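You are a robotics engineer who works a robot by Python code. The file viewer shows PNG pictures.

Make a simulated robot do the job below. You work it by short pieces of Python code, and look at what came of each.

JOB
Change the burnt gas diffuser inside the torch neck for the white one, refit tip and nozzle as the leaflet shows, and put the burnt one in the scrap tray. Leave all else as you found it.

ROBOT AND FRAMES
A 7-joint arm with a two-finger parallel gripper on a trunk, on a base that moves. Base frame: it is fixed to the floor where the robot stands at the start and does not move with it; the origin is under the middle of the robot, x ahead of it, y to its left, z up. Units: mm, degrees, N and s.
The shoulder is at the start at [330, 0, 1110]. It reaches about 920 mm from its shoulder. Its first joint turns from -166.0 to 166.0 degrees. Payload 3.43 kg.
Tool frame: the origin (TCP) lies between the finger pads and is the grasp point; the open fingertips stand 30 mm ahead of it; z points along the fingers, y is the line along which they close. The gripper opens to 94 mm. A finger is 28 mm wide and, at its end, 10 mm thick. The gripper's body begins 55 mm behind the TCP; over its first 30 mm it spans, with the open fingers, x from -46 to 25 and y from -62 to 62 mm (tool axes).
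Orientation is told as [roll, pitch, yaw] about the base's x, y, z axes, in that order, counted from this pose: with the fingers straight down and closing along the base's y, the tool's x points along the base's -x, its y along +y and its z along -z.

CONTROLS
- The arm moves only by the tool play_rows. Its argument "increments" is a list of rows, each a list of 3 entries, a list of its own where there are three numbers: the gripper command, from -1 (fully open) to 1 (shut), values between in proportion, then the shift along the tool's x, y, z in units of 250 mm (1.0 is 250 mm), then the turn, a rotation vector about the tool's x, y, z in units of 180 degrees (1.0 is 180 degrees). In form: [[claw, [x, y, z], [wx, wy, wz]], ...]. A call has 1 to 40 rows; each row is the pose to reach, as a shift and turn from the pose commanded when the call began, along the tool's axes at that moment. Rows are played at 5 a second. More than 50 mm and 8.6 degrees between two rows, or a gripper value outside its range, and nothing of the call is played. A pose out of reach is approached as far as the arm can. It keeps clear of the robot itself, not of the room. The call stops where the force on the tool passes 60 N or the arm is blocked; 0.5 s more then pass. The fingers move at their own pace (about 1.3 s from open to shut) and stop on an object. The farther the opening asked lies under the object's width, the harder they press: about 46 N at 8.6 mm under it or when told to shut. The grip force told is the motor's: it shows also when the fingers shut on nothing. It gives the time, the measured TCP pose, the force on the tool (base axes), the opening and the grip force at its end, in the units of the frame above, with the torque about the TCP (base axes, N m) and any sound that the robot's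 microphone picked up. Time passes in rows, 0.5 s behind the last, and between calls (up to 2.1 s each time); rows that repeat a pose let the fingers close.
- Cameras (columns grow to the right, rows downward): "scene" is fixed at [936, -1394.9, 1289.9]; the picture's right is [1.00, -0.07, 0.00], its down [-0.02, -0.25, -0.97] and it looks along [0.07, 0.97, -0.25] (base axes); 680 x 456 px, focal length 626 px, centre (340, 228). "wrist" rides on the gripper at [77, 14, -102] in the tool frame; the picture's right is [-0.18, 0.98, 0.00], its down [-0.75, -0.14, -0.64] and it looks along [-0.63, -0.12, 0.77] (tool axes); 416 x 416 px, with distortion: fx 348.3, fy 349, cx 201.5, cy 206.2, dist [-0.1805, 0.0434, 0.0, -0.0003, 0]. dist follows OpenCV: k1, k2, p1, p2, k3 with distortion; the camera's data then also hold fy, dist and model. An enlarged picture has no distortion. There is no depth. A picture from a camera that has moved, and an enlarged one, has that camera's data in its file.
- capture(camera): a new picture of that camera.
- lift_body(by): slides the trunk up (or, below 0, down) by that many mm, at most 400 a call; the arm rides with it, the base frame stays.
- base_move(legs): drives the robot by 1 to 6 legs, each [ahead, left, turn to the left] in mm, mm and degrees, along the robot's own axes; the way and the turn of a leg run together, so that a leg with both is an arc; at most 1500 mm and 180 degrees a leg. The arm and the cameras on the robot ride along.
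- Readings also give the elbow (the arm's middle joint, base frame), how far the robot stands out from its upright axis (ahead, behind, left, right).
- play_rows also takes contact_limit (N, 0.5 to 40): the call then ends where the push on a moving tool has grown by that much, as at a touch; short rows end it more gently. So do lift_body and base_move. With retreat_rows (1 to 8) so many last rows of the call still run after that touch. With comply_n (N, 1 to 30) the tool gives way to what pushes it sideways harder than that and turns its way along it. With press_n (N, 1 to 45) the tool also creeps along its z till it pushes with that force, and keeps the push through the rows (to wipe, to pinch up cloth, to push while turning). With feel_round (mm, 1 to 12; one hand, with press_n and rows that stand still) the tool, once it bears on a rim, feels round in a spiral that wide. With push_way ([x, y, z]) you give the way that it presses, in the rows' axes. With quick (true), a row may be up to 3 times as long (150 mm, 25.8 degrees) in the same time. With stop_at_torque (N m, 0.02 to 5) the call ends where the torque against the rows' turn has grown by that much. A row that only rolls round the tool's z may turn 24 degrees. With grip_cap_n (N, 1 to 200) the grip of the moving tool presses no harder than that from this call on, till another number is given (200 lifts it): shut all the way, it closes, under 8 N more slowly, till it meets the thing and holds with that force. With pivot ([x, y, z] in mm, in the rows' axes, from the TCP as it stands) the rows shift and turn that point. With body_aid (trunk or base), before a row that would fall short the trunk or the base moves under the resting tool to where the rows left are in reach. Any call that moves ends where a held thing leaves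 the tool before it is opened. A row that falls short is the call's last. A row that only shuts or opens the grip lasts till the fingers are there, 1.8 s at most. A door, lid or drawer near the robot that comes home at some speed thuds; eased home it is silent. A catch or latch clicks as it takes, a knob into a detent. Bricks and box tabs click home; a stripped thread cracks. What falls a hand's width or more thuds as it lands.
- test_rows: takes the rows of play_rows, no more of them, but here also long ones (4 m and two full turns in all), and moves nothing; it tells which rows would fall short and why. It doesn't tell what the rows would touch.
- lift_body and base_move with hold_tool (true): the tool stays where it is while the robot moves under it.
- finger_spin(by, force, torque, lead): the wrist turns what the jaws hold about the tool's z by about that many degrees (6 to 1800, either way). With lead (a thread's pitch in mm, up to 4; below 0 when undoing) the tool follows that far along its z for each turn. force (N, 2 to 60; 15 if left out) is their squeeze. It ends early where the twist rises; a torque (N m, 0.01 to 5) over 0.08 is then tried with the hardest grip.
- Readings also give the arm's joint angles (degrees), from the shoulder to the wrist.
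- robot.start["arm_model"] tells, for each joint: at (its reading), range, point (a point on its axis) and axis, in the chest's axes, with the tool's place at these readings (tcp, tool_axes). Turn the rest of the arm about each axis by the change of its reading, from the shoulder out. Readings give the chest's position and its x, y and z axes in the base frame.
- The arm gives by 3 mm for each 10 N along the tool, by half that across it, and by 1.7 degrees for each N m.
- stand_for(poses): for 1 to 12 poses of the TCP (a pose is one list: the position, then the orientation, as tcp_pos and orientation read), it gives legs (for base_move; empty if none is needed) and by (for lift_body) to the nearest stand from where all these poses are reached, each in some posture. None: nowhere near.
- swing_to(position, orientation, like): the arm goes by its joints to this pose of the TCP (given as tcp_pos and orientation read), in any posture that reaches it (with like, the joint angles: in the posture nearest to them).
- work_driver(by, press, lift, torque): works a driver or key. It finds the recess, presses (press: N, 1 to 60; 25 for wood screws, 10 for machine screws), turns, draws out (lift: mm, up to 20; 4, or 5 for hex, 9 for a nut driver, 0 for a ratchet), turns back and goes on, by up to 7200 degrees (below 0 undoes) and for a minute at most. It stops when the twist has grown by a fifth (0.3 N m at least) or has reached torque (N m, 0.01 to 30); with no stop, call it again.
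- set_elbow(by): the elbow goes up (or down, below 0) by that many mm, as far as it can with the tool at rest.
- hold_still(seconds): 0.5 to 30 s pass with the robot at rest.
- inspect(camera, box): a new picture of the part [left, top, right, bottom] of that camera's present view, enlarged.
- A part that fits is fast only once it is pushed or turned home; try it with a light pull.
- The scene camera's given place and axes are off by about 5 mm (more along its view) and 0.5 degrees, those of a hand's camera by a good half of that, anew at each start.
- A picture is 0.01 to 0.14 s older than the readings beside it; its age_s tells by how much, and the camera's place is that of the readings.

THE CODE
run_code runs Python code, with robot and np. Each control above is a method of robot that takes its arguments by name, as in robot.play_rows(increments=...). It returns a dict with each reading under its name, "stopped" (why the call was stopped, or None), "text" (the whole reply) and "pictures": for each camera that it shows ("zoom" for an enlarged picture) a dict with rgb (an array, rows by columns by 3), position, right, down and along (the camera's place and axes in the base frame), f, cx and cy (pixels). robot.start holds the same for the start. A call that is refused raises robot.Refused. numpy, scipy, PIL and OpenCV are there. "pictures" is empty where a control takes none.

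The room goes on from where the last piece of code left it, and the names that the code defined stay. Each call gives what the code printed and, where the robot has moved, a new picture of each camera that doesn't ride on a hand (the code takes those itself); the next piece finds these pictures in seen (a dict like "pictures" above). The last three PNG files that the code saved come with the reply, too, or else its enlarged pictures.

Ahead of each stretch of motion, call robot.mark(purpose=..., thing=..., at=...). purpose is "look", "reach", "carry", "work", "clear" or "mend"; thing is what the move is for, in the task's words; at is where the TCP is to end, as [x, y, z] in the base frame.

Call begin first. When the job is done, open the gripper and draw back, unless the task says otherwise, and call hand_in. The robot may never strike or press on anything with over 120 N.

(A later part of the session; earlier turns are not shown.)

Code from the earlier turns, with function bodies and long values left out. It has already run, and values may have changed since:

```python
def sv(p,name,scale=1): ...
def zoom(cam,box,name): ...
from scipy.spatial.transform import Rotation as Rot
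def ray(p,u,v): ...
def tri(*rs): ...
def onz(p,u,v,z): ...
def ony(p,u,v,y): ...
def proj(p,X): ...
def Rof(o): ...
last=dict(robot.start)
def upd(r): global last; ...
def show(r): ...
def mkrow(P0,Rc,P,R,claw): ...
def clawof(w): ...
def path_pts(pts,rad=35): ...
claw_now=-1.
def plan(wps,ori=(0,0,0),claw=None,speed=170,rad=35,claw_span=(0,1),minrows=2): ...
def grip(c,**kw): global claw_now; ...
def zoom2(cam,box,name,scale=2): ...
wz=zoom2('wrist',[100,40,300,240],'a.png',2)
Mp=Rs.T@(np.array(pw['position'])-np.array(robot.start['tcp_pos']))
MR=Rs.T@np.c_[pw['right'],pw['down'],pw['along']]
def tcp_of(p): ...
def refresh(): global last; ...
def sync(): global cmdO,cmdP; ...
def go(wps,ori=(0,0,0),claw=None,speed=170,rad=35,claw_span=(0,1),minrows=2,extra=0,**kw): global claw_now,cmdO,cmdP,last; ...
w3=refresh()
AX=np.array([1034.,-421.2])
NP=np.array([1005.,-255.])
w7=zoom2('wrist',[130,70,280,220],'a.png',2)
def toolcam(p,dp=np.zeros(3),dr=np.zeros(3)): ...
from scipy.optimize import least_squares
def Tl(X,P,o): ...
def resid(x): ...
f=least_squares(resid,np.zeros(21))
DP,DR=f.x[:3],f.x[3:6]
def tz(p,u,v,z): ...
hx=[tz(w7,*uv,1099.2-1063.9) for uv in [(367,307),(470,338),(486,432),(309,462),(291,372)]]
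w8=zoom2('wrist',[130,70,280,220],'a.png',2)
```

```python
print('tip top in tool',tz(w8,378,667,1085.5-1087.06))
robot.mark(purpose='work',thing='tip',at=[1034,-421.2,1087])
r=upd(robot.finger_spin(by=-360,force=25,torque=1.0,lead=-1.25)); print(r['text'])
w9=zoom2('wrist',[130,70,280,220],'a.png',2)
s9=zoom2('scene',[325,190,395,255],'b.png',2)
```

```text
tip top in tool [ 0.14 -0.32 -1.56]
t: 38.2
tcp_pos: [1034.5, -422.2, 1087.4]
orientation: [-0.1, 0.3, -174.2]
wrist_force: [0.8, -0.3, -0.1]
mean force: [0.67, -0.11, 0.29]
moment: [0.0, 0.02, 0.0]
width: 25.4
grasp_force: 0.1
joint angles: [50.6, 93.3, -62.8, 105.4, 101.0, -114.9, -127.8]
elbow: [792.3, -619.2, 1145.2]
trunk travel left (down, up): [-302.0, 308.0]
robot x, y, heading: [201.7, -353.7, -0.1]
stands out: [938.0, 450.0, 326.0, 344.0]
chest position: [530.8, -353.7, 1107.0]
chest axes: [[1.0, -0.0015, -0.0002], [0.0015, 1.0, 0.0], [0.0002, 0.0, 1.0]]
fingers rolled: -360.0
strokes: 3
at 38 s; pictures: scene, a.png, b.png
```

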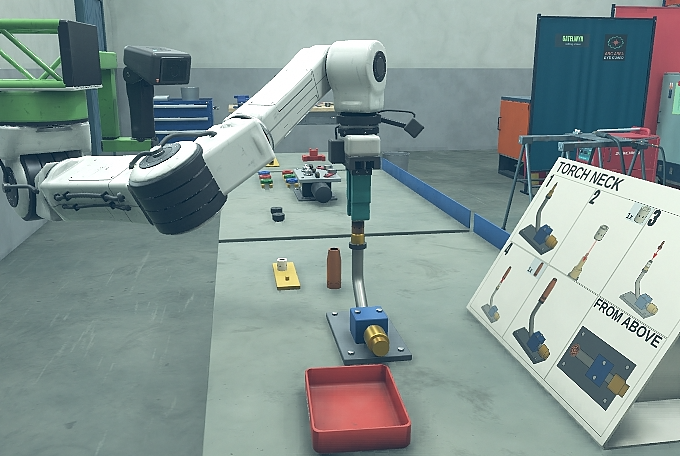

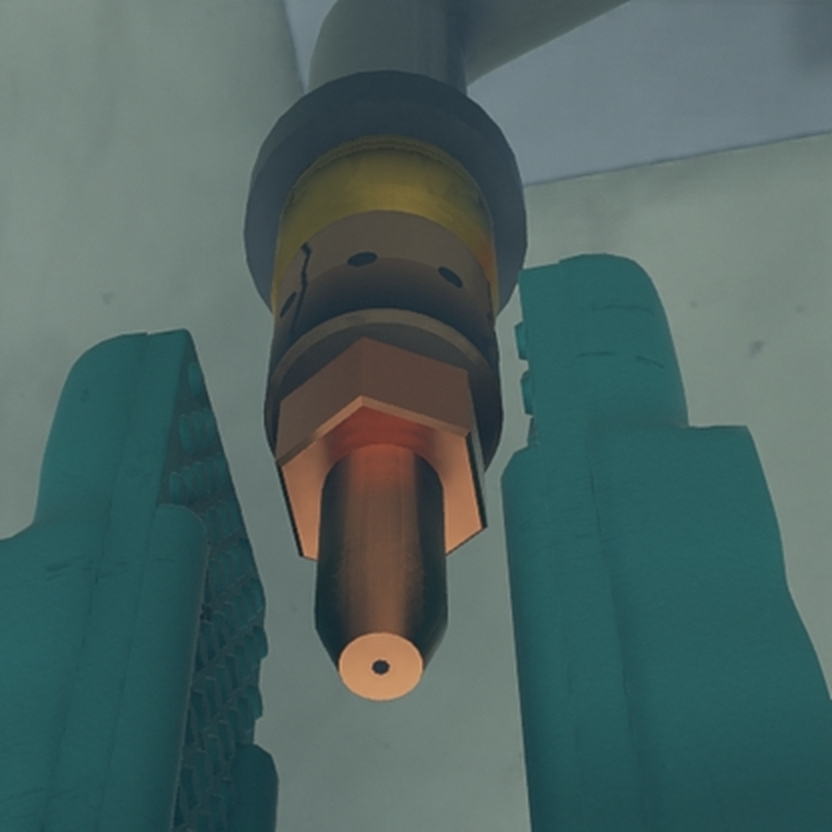

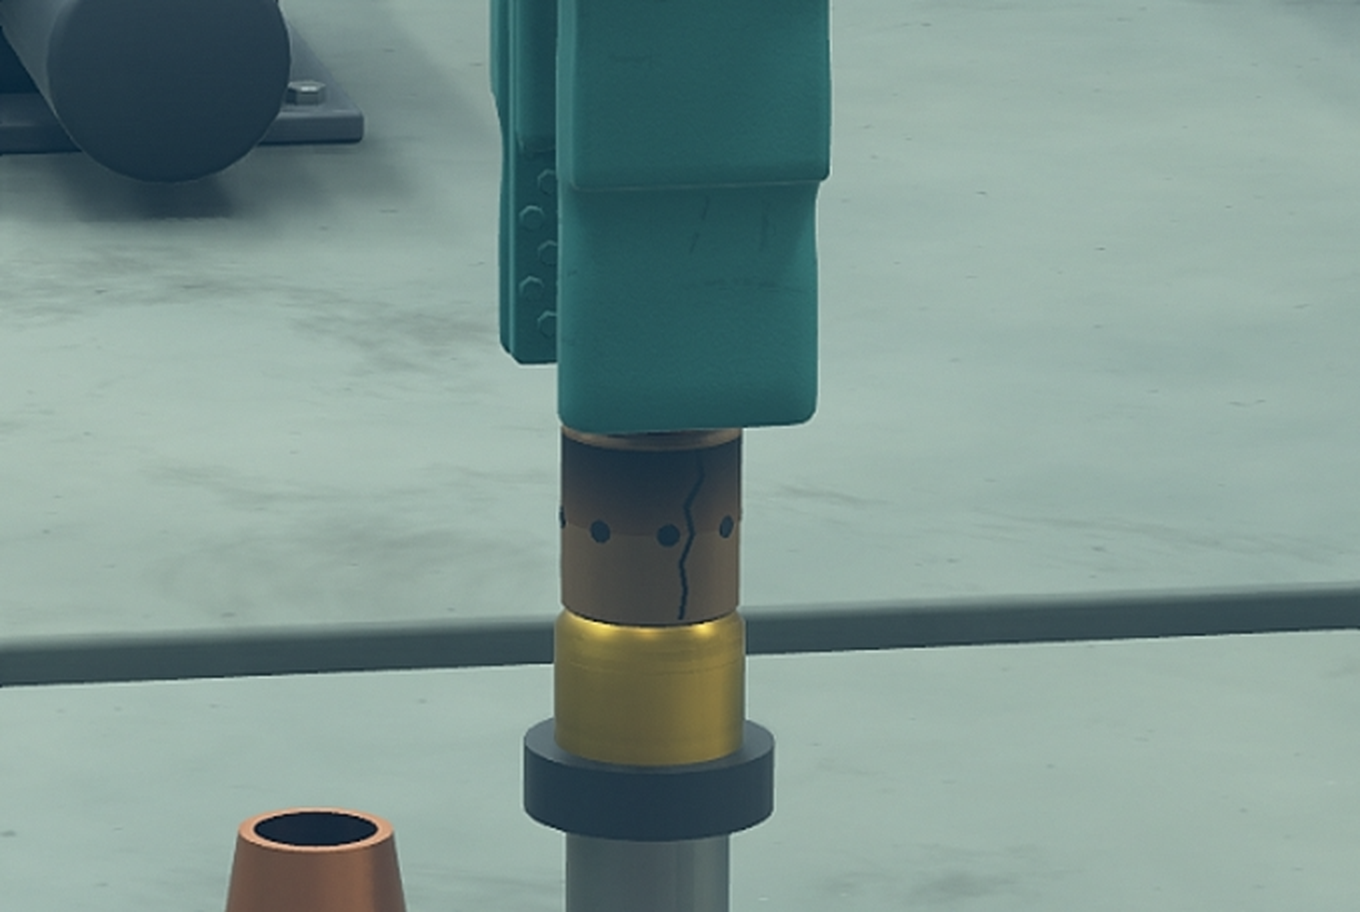

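```python
robot.mark(purpose='work',thing='tip',at=[1034,-421.2,1094])
r=upd(robot.finger_spin(by=-1800,force=20,torque=0.5,lead=-1.25)); print(r['text'])
w10=zoom2('wrist',[130,70,280,220],'a.png',2)
s10=zoom2('scene',[325,190,395,255],'b.png',2)
```

```text
t: 93.6
tcp_pos: [1033.3, -422.4, 1095.8]
orientation: [-0.8, 0.2, -154.0]
wrist_force: [-0.4, 0.3, -1.0]
moment: [0.01, 0.01, -0.03]
width: 15.3
grasp_force: 17.0
joint angles: [52.1, 98.8, -65.5, 103.5, 105.9, -110.7, -149.5]
elbow: [780.5, -622.7, 1172.9]
trunk travel left (down, up): [-298.0, 312.0]
robot x, y, heading: [201.7, -353.7, -0.1]
stands out: [934.0, 450.0, 326.0, 343.0]
chest position: [529.8, -354.9, 1101.1]
chest axes: [[1.0, -0.0015, -0.0002], [0.0015, 1.0, 0.0], [0.0002, 0.0, 1.0]]
fingers rolled: -1100.0
strokes: 7
stopped: it has come off its thread and is still held
at 94 s; pictures: scene, a.png, b.png
```

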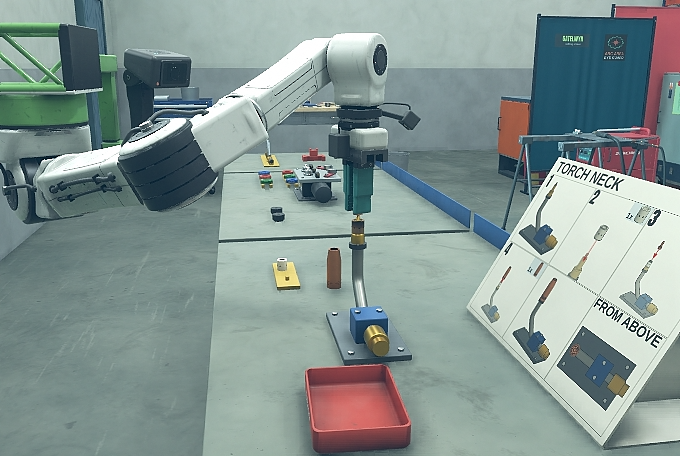

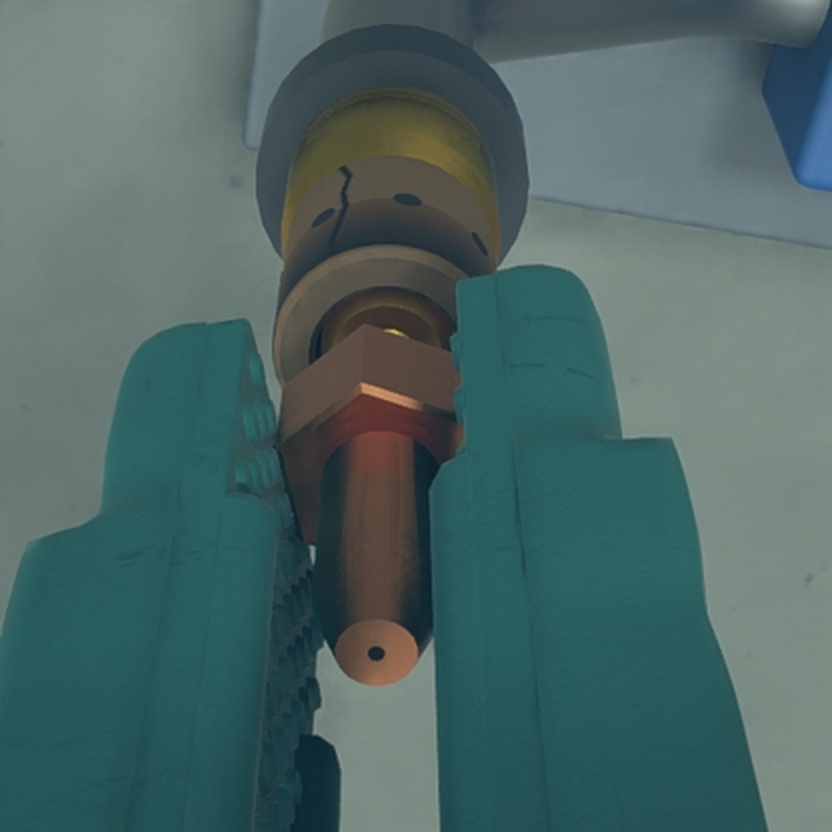

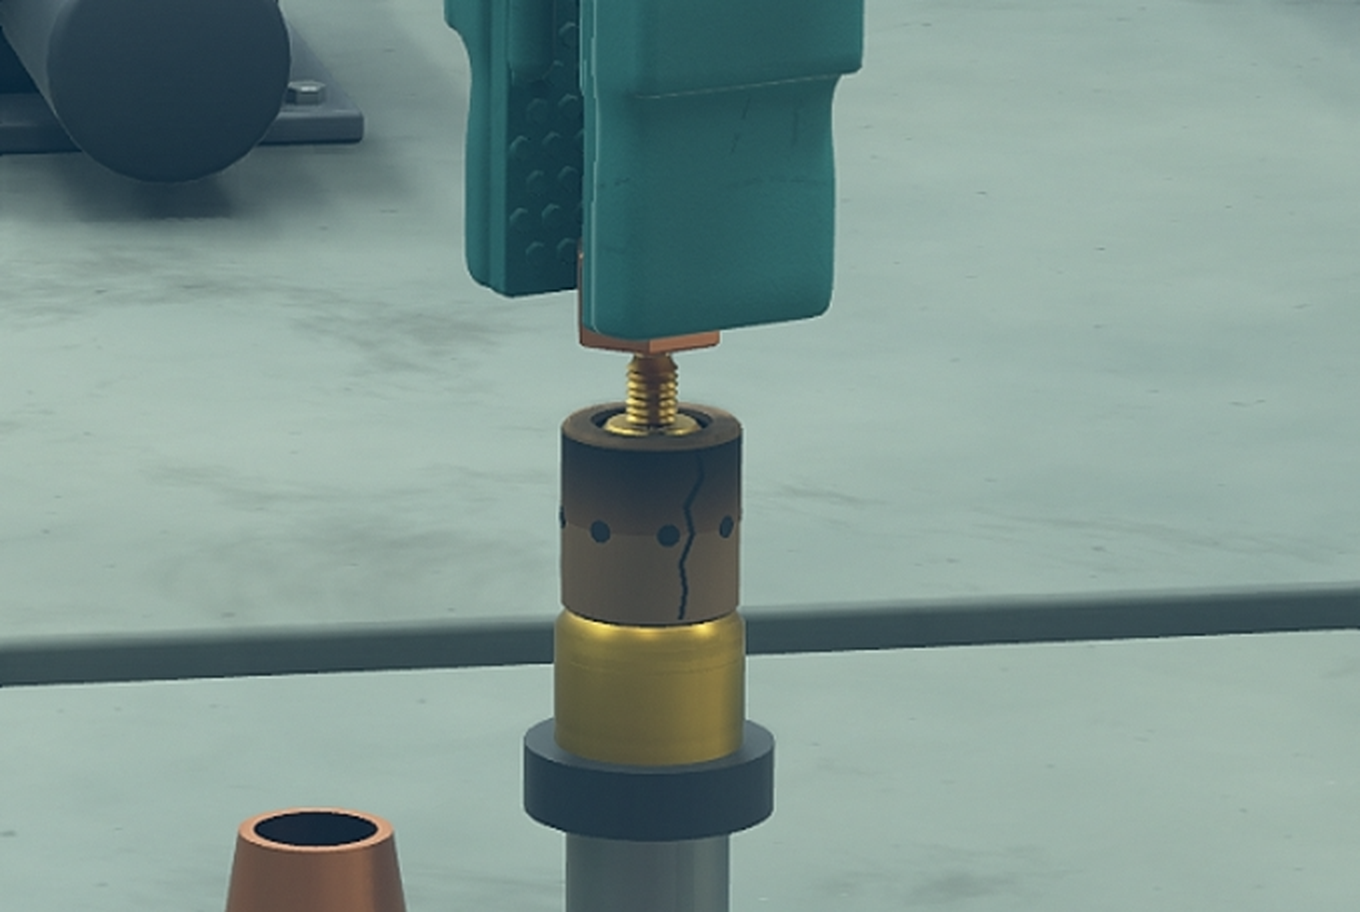

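```python
for i in range(2): refresh()
print(tz(w10,376,653,-0.6),tz(w10,362,386,22.6),tz(w10,366,323,33))
print('before',tz(w8,378,667,-1.56),tz(w8,357,398,21.6),tz(w8,360,333,32))
def plan(wps,ori=(0,0,0),claw=None,speed=170,rad=35,claw_span=(0,1),minrows=2):
    # orientation is interpolated in roll, pitch and unwrapped yaw
    P0=np.array(last['tcp_pos'],float);o0=np.array(last['orientation'],float);Rc=Rof(o0)
    Q=path_pts([P0]+list(wps),rad); s=np.r_[0,np.cumsum(np.linalg.norm(np.diff(Q,axis=0),axis=1))]
    do=np.zeros(3) if ori is None else np.array(ori,float)-o0
    L=s[-1]; n=int(max(minrows,np.ceil(L/(speed/5)*1.3),np.ceil(np.linalg.norm(do)/8.3*1.31)))
    tt=np.linspace(0,1,201); v=np.minimum(1,np.minimum(tt,1-tt)/0.23); u=np.cumsum(v);u/=u[-1]
    c1=claw_now if claw is None else claw; rows=[]
    for k in range(1,n+1):
        f=np.interp(k/n,tt,u); P=np.array([np.interp(f*L,s,Q[:,j]) for j in range(3)])
        g=np.clip((k/n-claw_span[0])/max(1e-6,claw_span[1]-claw_span[0]),0,1)
        row=mkrow(P0,Rc,P,Rof(o0+do*f),claw_now+(c1-claw_now)*g)
        if abs(do[2]*f)>180:
            w=np.array(row[2]); nn=np.linalg.norm(w); row[2]=[float(x) for x in -w/nn*(2-nn)]
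        rows.append(row)
    return rows,c1
TP=np.array([915.,-345.])
keep=dict(last)
last=dict(last); last['tcp_pos']=np.array([1033.6,-421.6,1095.9]); last['orientation']=np.array([-0.5,0.2,206.]); claw_now=1.
rows,_=plan([[1033.6,-421.6,1130],[*TP,1110],[*TP,925]],ori=(0,0,0),rad=[22,80])
print(len(rows),rows[-1],robot.test_rows(increments=rows)['text'])
```

```text
rest pose [1033.95 -419.99 1096.34] [  -1.02    0.42 -154.2 ]
rest pose [1033.95 -419.99 1096.34] [  -1.02    0.42 -154.2 ]
[ 0.67 -0.37 -0.6 ] [ 9.3   0.07 22.6 ] [ 9.36  0.29 33.  ]
before [ 0.14 -0.32 -1.56] [ 8.89 -0.4  21.6 ] [ 9.07 -0.25 32.  ]
33 [1.0, [-0.29445540609926174, -0.4773788367290613, 0.6867683307070351], [-0.0008445621266891261, 0.005454718189908481, 1.1444343586447454]] every row is in reach
at 94 s; pictures: scene
```

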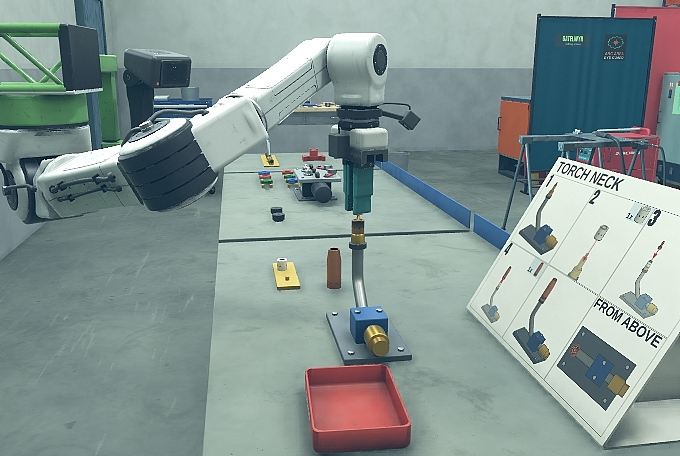

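```python
cmdP=np.array([1033.7,-421.2,1096.0]); cmdO=np.array([-0.5,0.2,205.9]); claw_now=1.
robot.mark(purpose='carry',thing='tip',at=[915,-345,913.5])
r=go([[1033.7,-421.2,1130],[*TP,1100],[*TP,926]],ori=(0,0,0),rad=[22,80],grip_cap_n=25)
refresh()
w11=zoom2('wrist',[130,70,280,220],'a.png',2)
s11=zoom2('scene',[250,265,320,320],'b.png',2)
s12=zoom2('scene',[325,205,395,255],'c.png',2)
```

```text
{'stopped': None, 't': 100.5, 'tcp_pos': [914.3, -343.5, 928.1], 'orientation': [0.2, 0.3, 0.1], 'wrist_force': [0.0, 0.3, -0.3], 'moment': [0.03, 0.02, 0.0], 'width': 15.2, 'grasp_force': 22.2, 'joint angles': [58.4, 106.0, -92.4, 137.9, 99.5, -76.5, 77.8]}
  > joints allow a turn about the tool's z of: [90.0, -250.0]
rest pose [ 914.8  -343.03  926.39] [0.08 0.47 0.14]
at 101 s; pictures: scene, a.png, b.png, c.png
```

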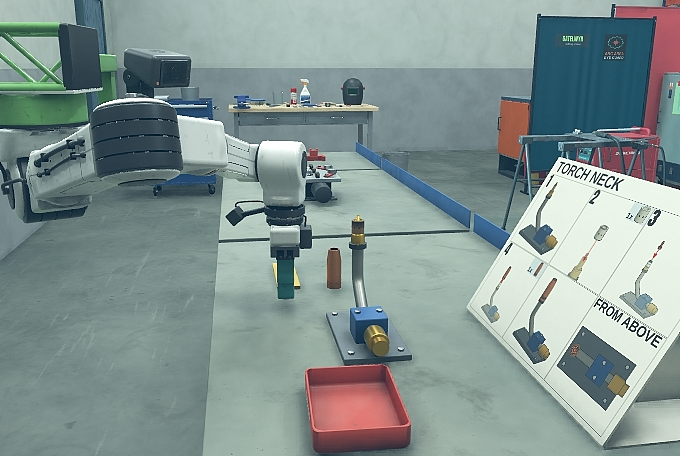

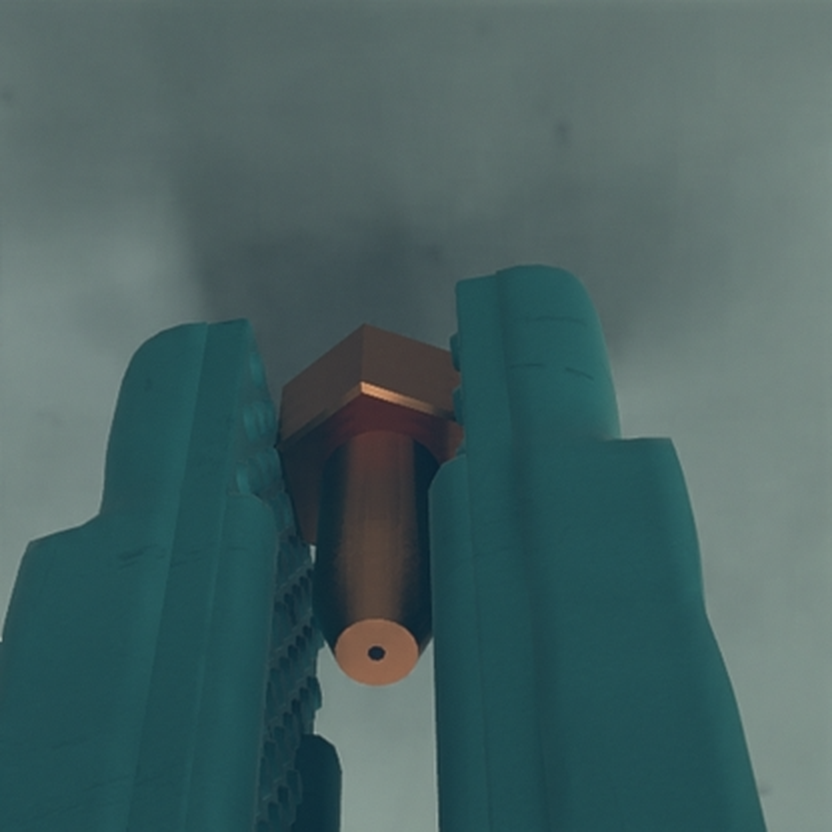

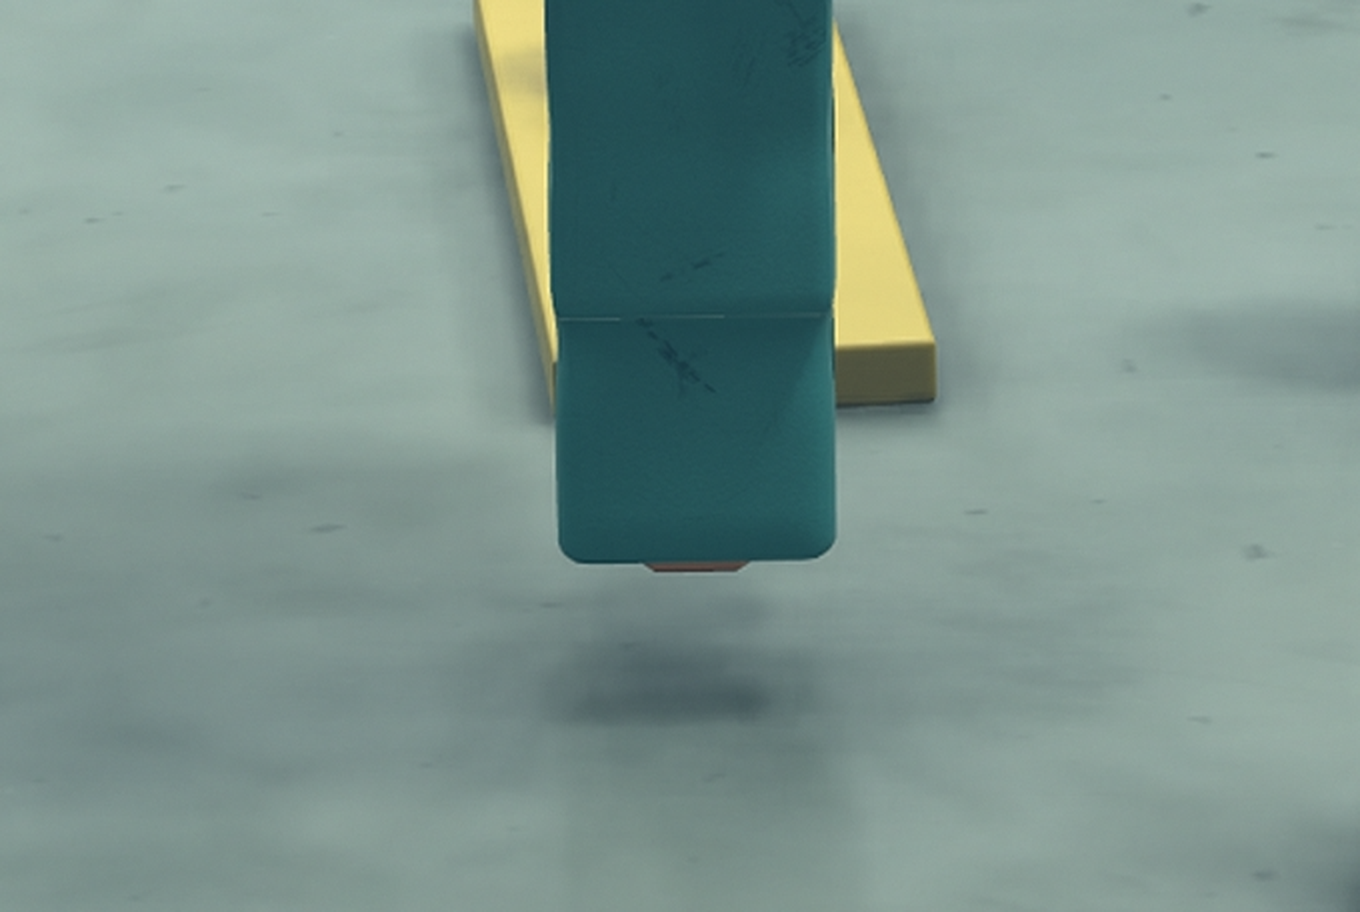

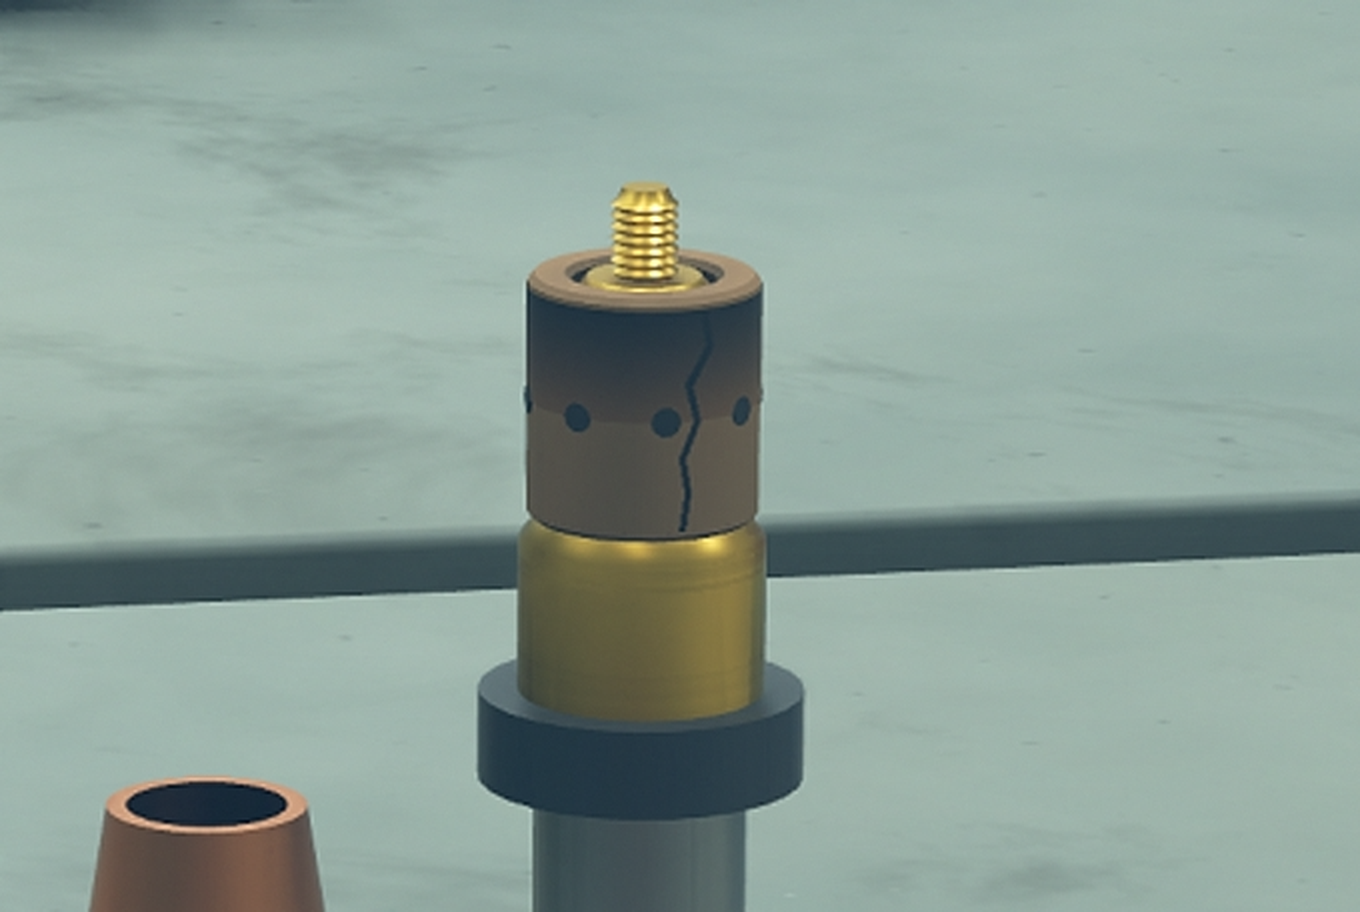

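```python
cmdP=np.array([914.6,-343.5,927.]); cmdO=np.array([0.12,0.33,0.1]); TP=np.array([914.6,-343.5])
r=go([[*TP,907]],speed=11,contact_limit=3)
refresh()
w12=zoom2('wrist',[130,70,280,220],'a.png',2)
s13=zoom2('scene',[250,265,320,320],'b.png',1)
print('stud top',ony(s12,646/2,188/2,AX[1])+[3.3,0,1.1])
```

```text
{'stopped': "stopped in row 10: the force on the tool changed by as much as was asked; the commanded pose now lies on the row's line, as far along as the tool got", 't': 102.9, 'tcp_pos': [915.2, -345.3, 914.6], 'orientation': [0.1, 0.0, 0.1], 'wrist_force': [-1.0, 0.5, 0.9], 'moment': [-0.01, -0.03, -0.01], 'width': 15.2, 'grasp_force': 22.0, 'joint angles': [58.2, 104.8, -94.4, 138.5, 96.7, -76.0, 78.8]}
  > joints allow a turn about the tool's z of: [90.0, -250.0]
  > stopped in row 10: the force on the tool changed by as much as was asked; the commanded pose now lies on the row's line, as far along as the tool got
rest pose [ 913.84 -344.58  912.84] [ 0.02  0.14 -0.04]
stud top [1034.03 -421.2  1060.94]
at 103 s; pictures: scene, a.png, b.png
```

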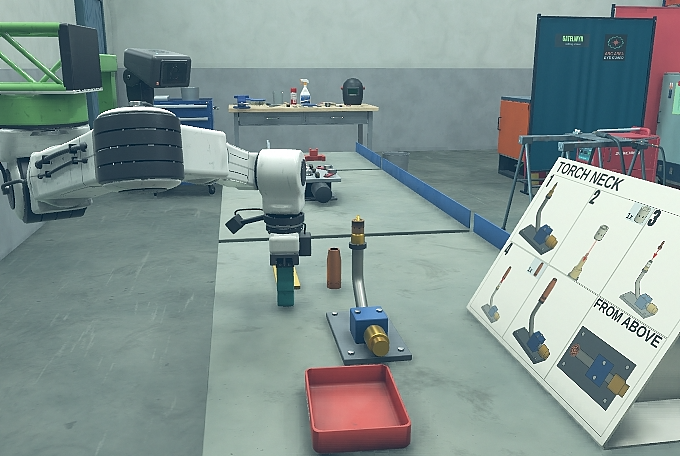

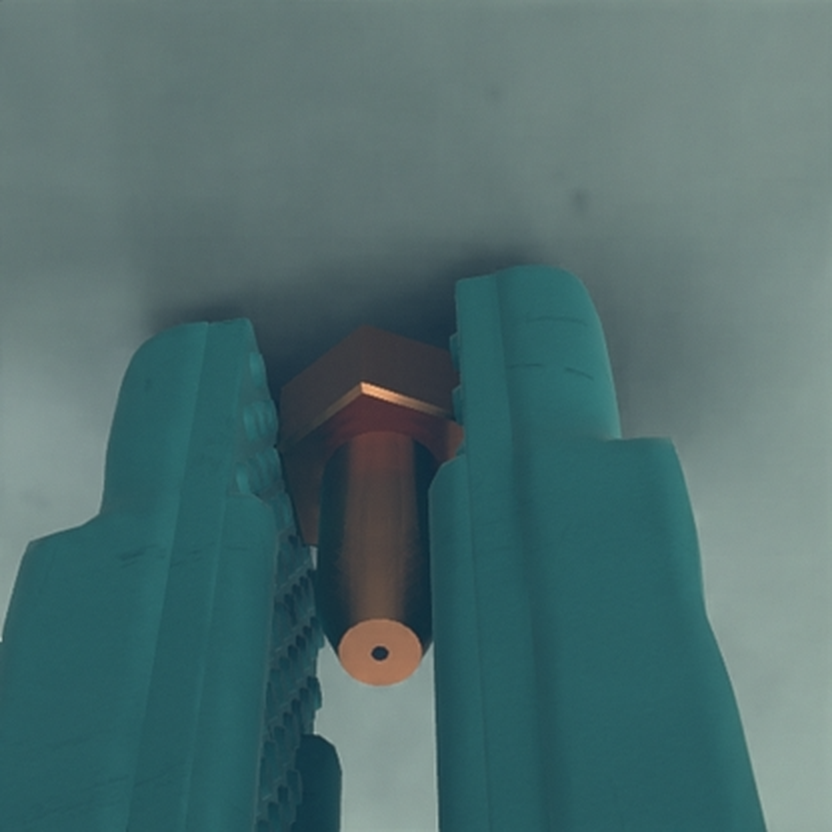

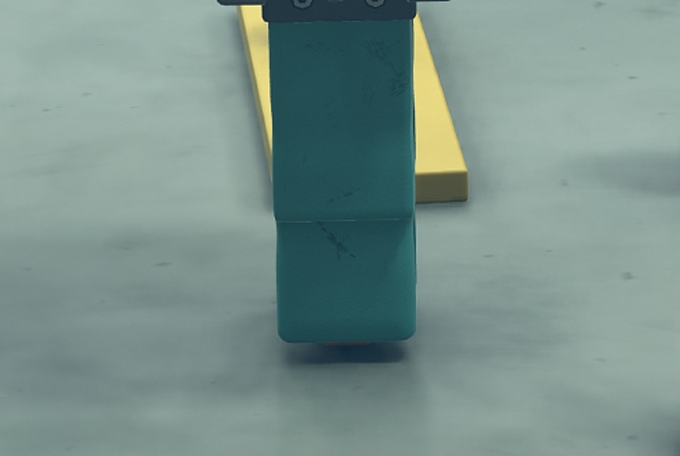

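```python
TP=np.array([914.6,-344.2]); TZ=913.6
cmdP=np.array([*TP,TZ]); cmdO=np.array([0.05,0.1,0.03])
robot.mark(purpose='clear',thing='tip',at=[914.6,-344.2,970])
r=grip(clawof(36))
w13=zoom2('wrist',[130,70,280,220],'c.png',2)
robot.mark(purpose='reach',thing='burnt gas diffuser',at=[1034,-421.2,1068])
r=go([[*TP,1125],[*AX,1128],[*AX,1068]],speed=160,rad=[110,30])
refresh()
w14=zoom2('wrist',[130,70,280,220],'a.png',2)
s14=zoom2('scene',[325,205,395,255],'b.png',2)
```

```text
{'stopped': None, 't': 103.9, 'tcp_pos': [915.4, -345.4, 914.8], 'orientation': [0.1, 0.0, 0.1], 'wrist_force': [-0.4, 0.0, 0.2], 'moment': [-0.04, -0.01, 0.0], 'width': 36.2, 'grasp_force': 0.0, 'joint angles': [58.2, 104.8, -94.4, 138.4, 96.7, -76.0, 78.7]}
{'stopped': None, 't': 107.5, 'tcp_pos': [1033.3, -422.9, 1069.6], 'orientation': [0.1, 0.0, 0.1], 'wrist_force': [0.5, -0.4, 0.8], 'moment': [0.01, 0.0, -0.02], 'width': 36.2, 'grasp_force': 0.1, 'joint angles': [55.5, 106.5, -76.3, 105.8, 109.8, -98.0, 53.6]}
  > joints allow a turn about the tool's z of: [100.0, -230.0]
rest pose [1033.1  -422.54 1068.2 ] [ 0.04  0.17 -0.02]
at 108 s; pictures: scene, c.png, a.png, b.png
```

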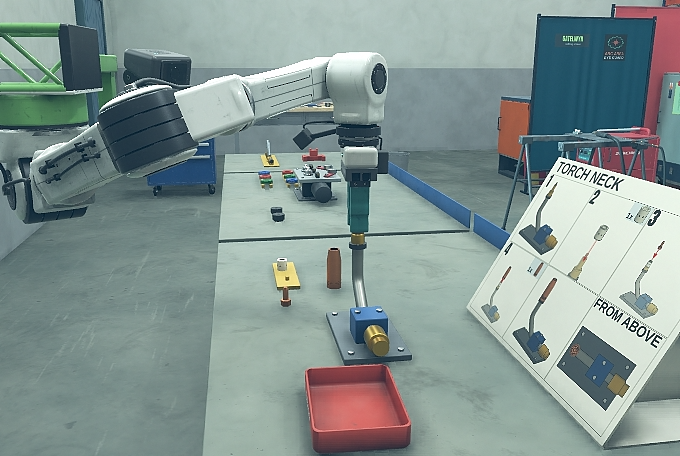

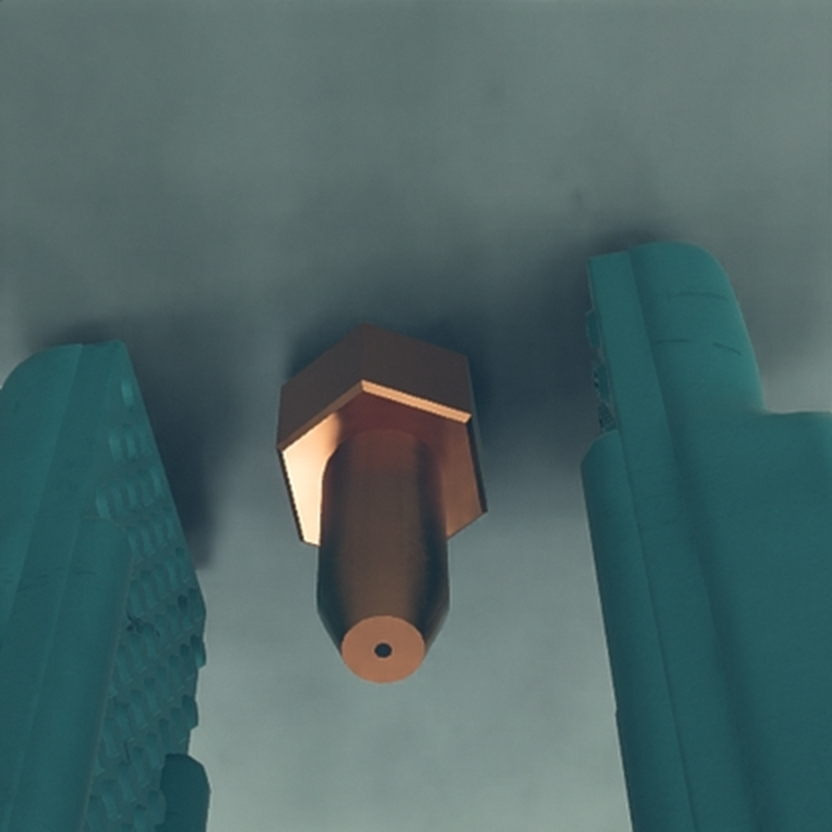

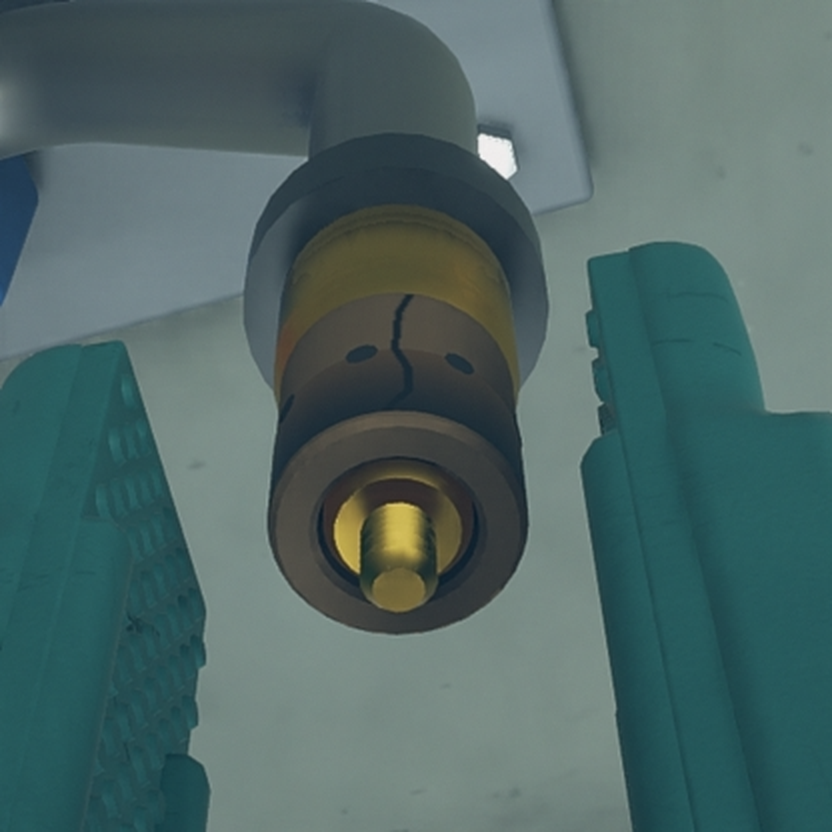

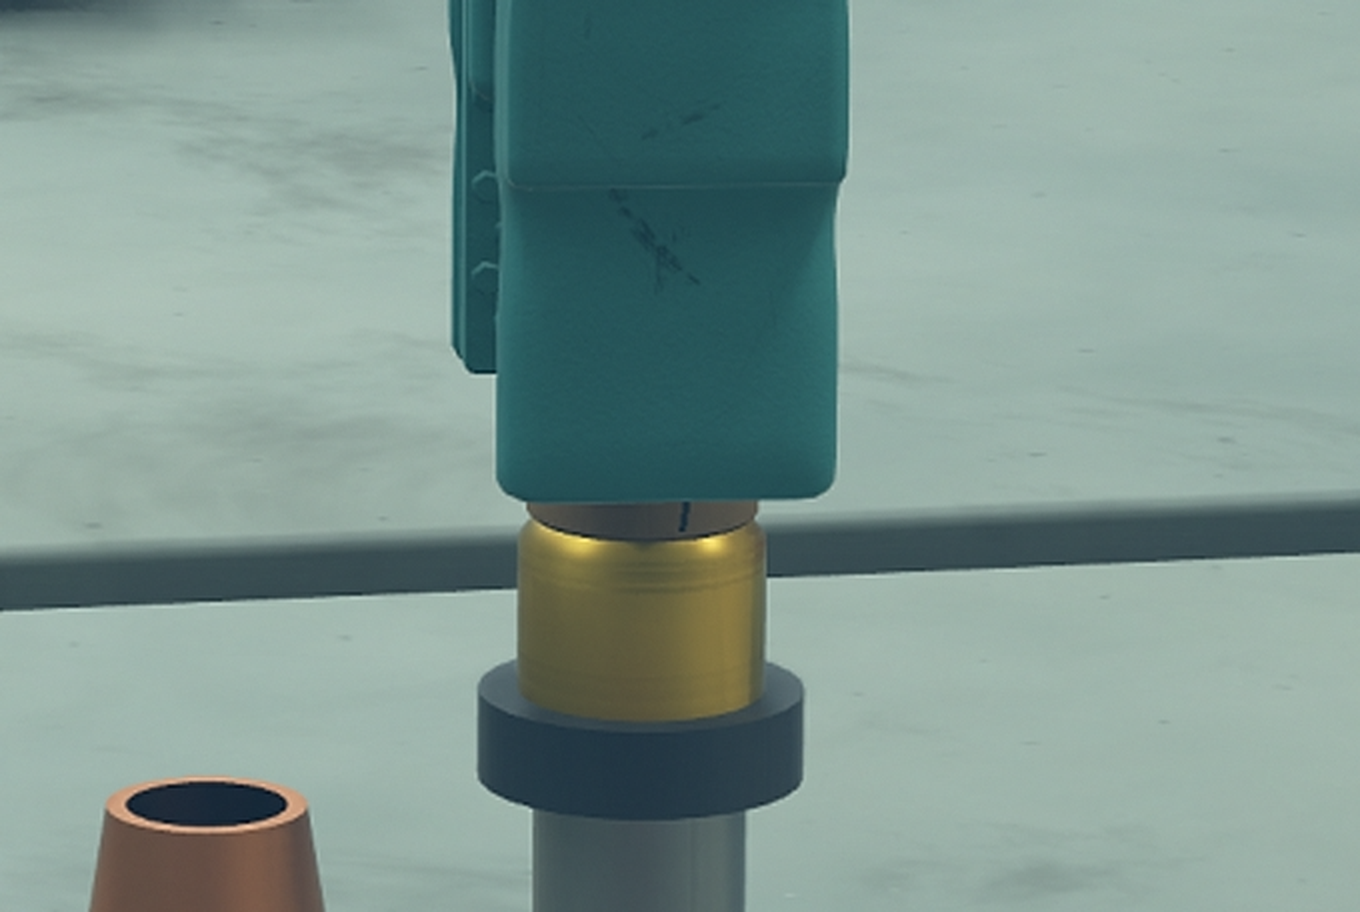

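```python
t=tz(w14,399,590,8.26); print(t, tz(w14,399,524,16.8))
cmdP=np.array([AX[0]-0.5,AX[1]-t[1],1069.2]); print(cmdP)
r=go([[*AX,1069.2]],claw=1,claw_span=(0,0.01),minrows=5,grip_cap_n=15)
w15=zoom2('wrist',[130,70,280,220],'a.png',2)
s15=zoom2('scene',[325,205,395,255],'b.png',2)
```

```text
[-0.34  1.14  8.26] [-0.01  1.23 16.8 ]
[1033.5  -422.34 1069.2 ]
{'stopped': None, 't': 110.1, 'tcp_pos': [1033.1, -421.5, 1069.7], 'orientation': [0.1, 0.0, 0.1], 'wrist_force': [-0.1, -0.4, -0.1], 'moment': [-0.01, -0.04, 0.02], 'width': 19.8, 'grasp_force': 12.0, 'joint angles': [55.3, 106.4, -76.3, 105.8, 109.8, -98.1, 53.8]}
  > joints allow a turn about the tool's z of: [100.0, -230.0]
at 110 s; pictures: scene, a.png, b.png
```

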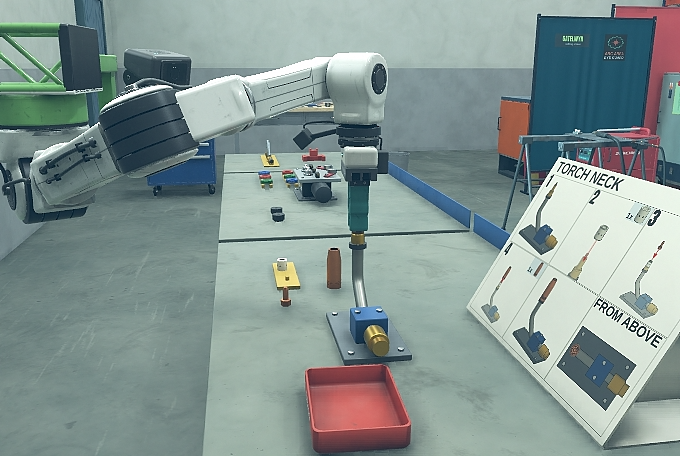

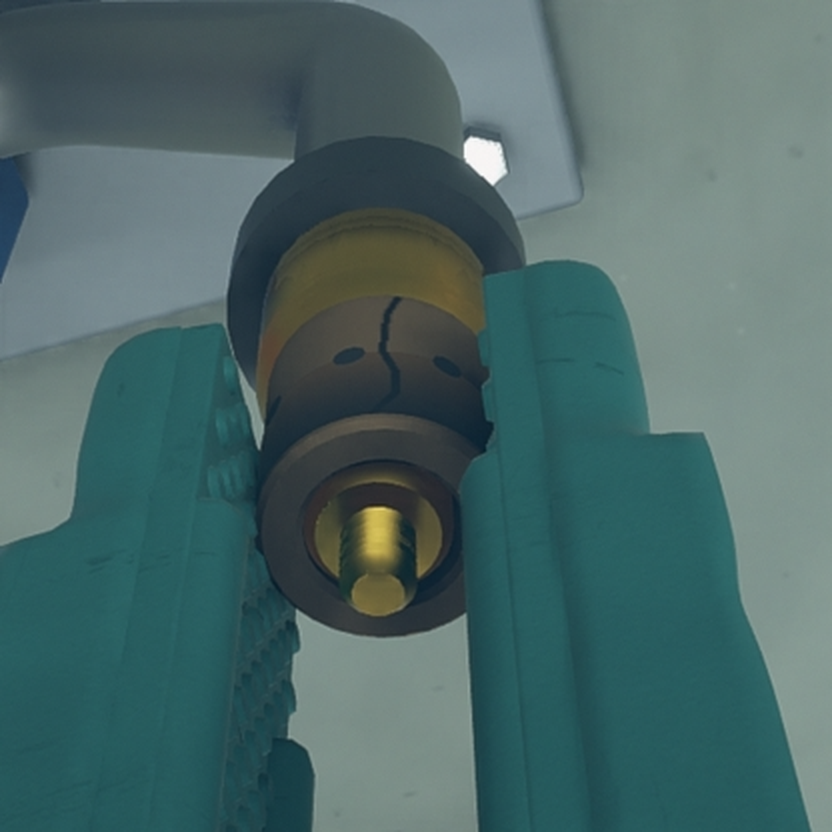

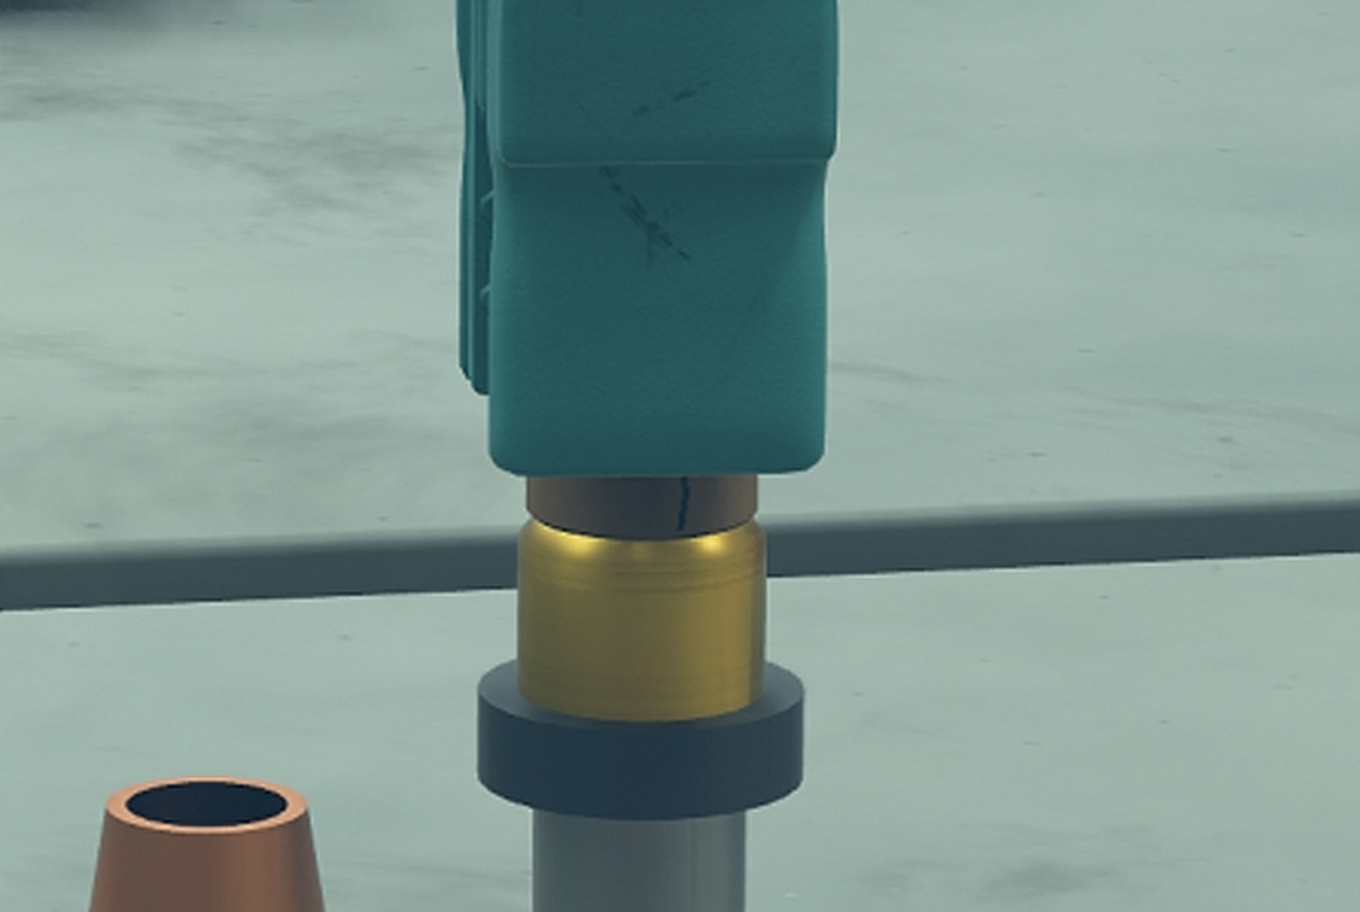

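```python
robot.mark(purpose='carry',thing='burnt gas diffuser',at=[1001,-720,921])
r=go([[*AX,1104]],speed=32,contact_limit=10)
w16=zoom2('wrist',[130,70,280,220],'a.png',2)
s16=zoom2('scene',[325,195,395,245],'b.png',2)
if not r['stopped'] and 19<r['width']<21:
    TR=np.array([1001.,-720.])
    r=go([[*AX,1124],[*TR,1060],[*TR,934]],speed=170,rad=[16,90])
    w17=refresh(); 
    s17=zoom2('scene',[285,340,435,456],'c.png',1)
```

```text
{'stopped': None, 't': 112.2, 'tcp_pos': [1035.0, -421.2, 1104.3], 'orientation': [0.1, 0.0, 0.1], 'wrist_force': [0.2, -0.2, -0.2], 'moment': [0.02, 0.0, 0.0], 'width': 19.8, 'grasp_force': 11.3, 'joint angles': [54.7, 109.3, -74.0, 102.6, 112.8, -100.3, 52.7]}
  > joints allow a turn about the tool's z of: [80.0, -230.0]
{'stopped': None, 't': 116.1, 'tcp_pos': [999.3, -720.7, 934.3], 'orientation': [0.1, 0.0, 0.1], 'wrist_force': [-0.5, 0.5, -0.5], 'moment': [-0.01, -0.01, 0.0], 'width': 19.8, 'grasp_force': 11.8, 'joint angles': [75.9, 93.8, -88.4, 90.5, 93.9, -91.5, 14.6]}
  > joints allow a turn about the tool's z of: [160.0, -180.0]
rest pose [1001.04 -718.52  932.93] [ 0.08  0.14 -0.07]
at 116 s; pictures: scene, a.png, b.png, c.png
```

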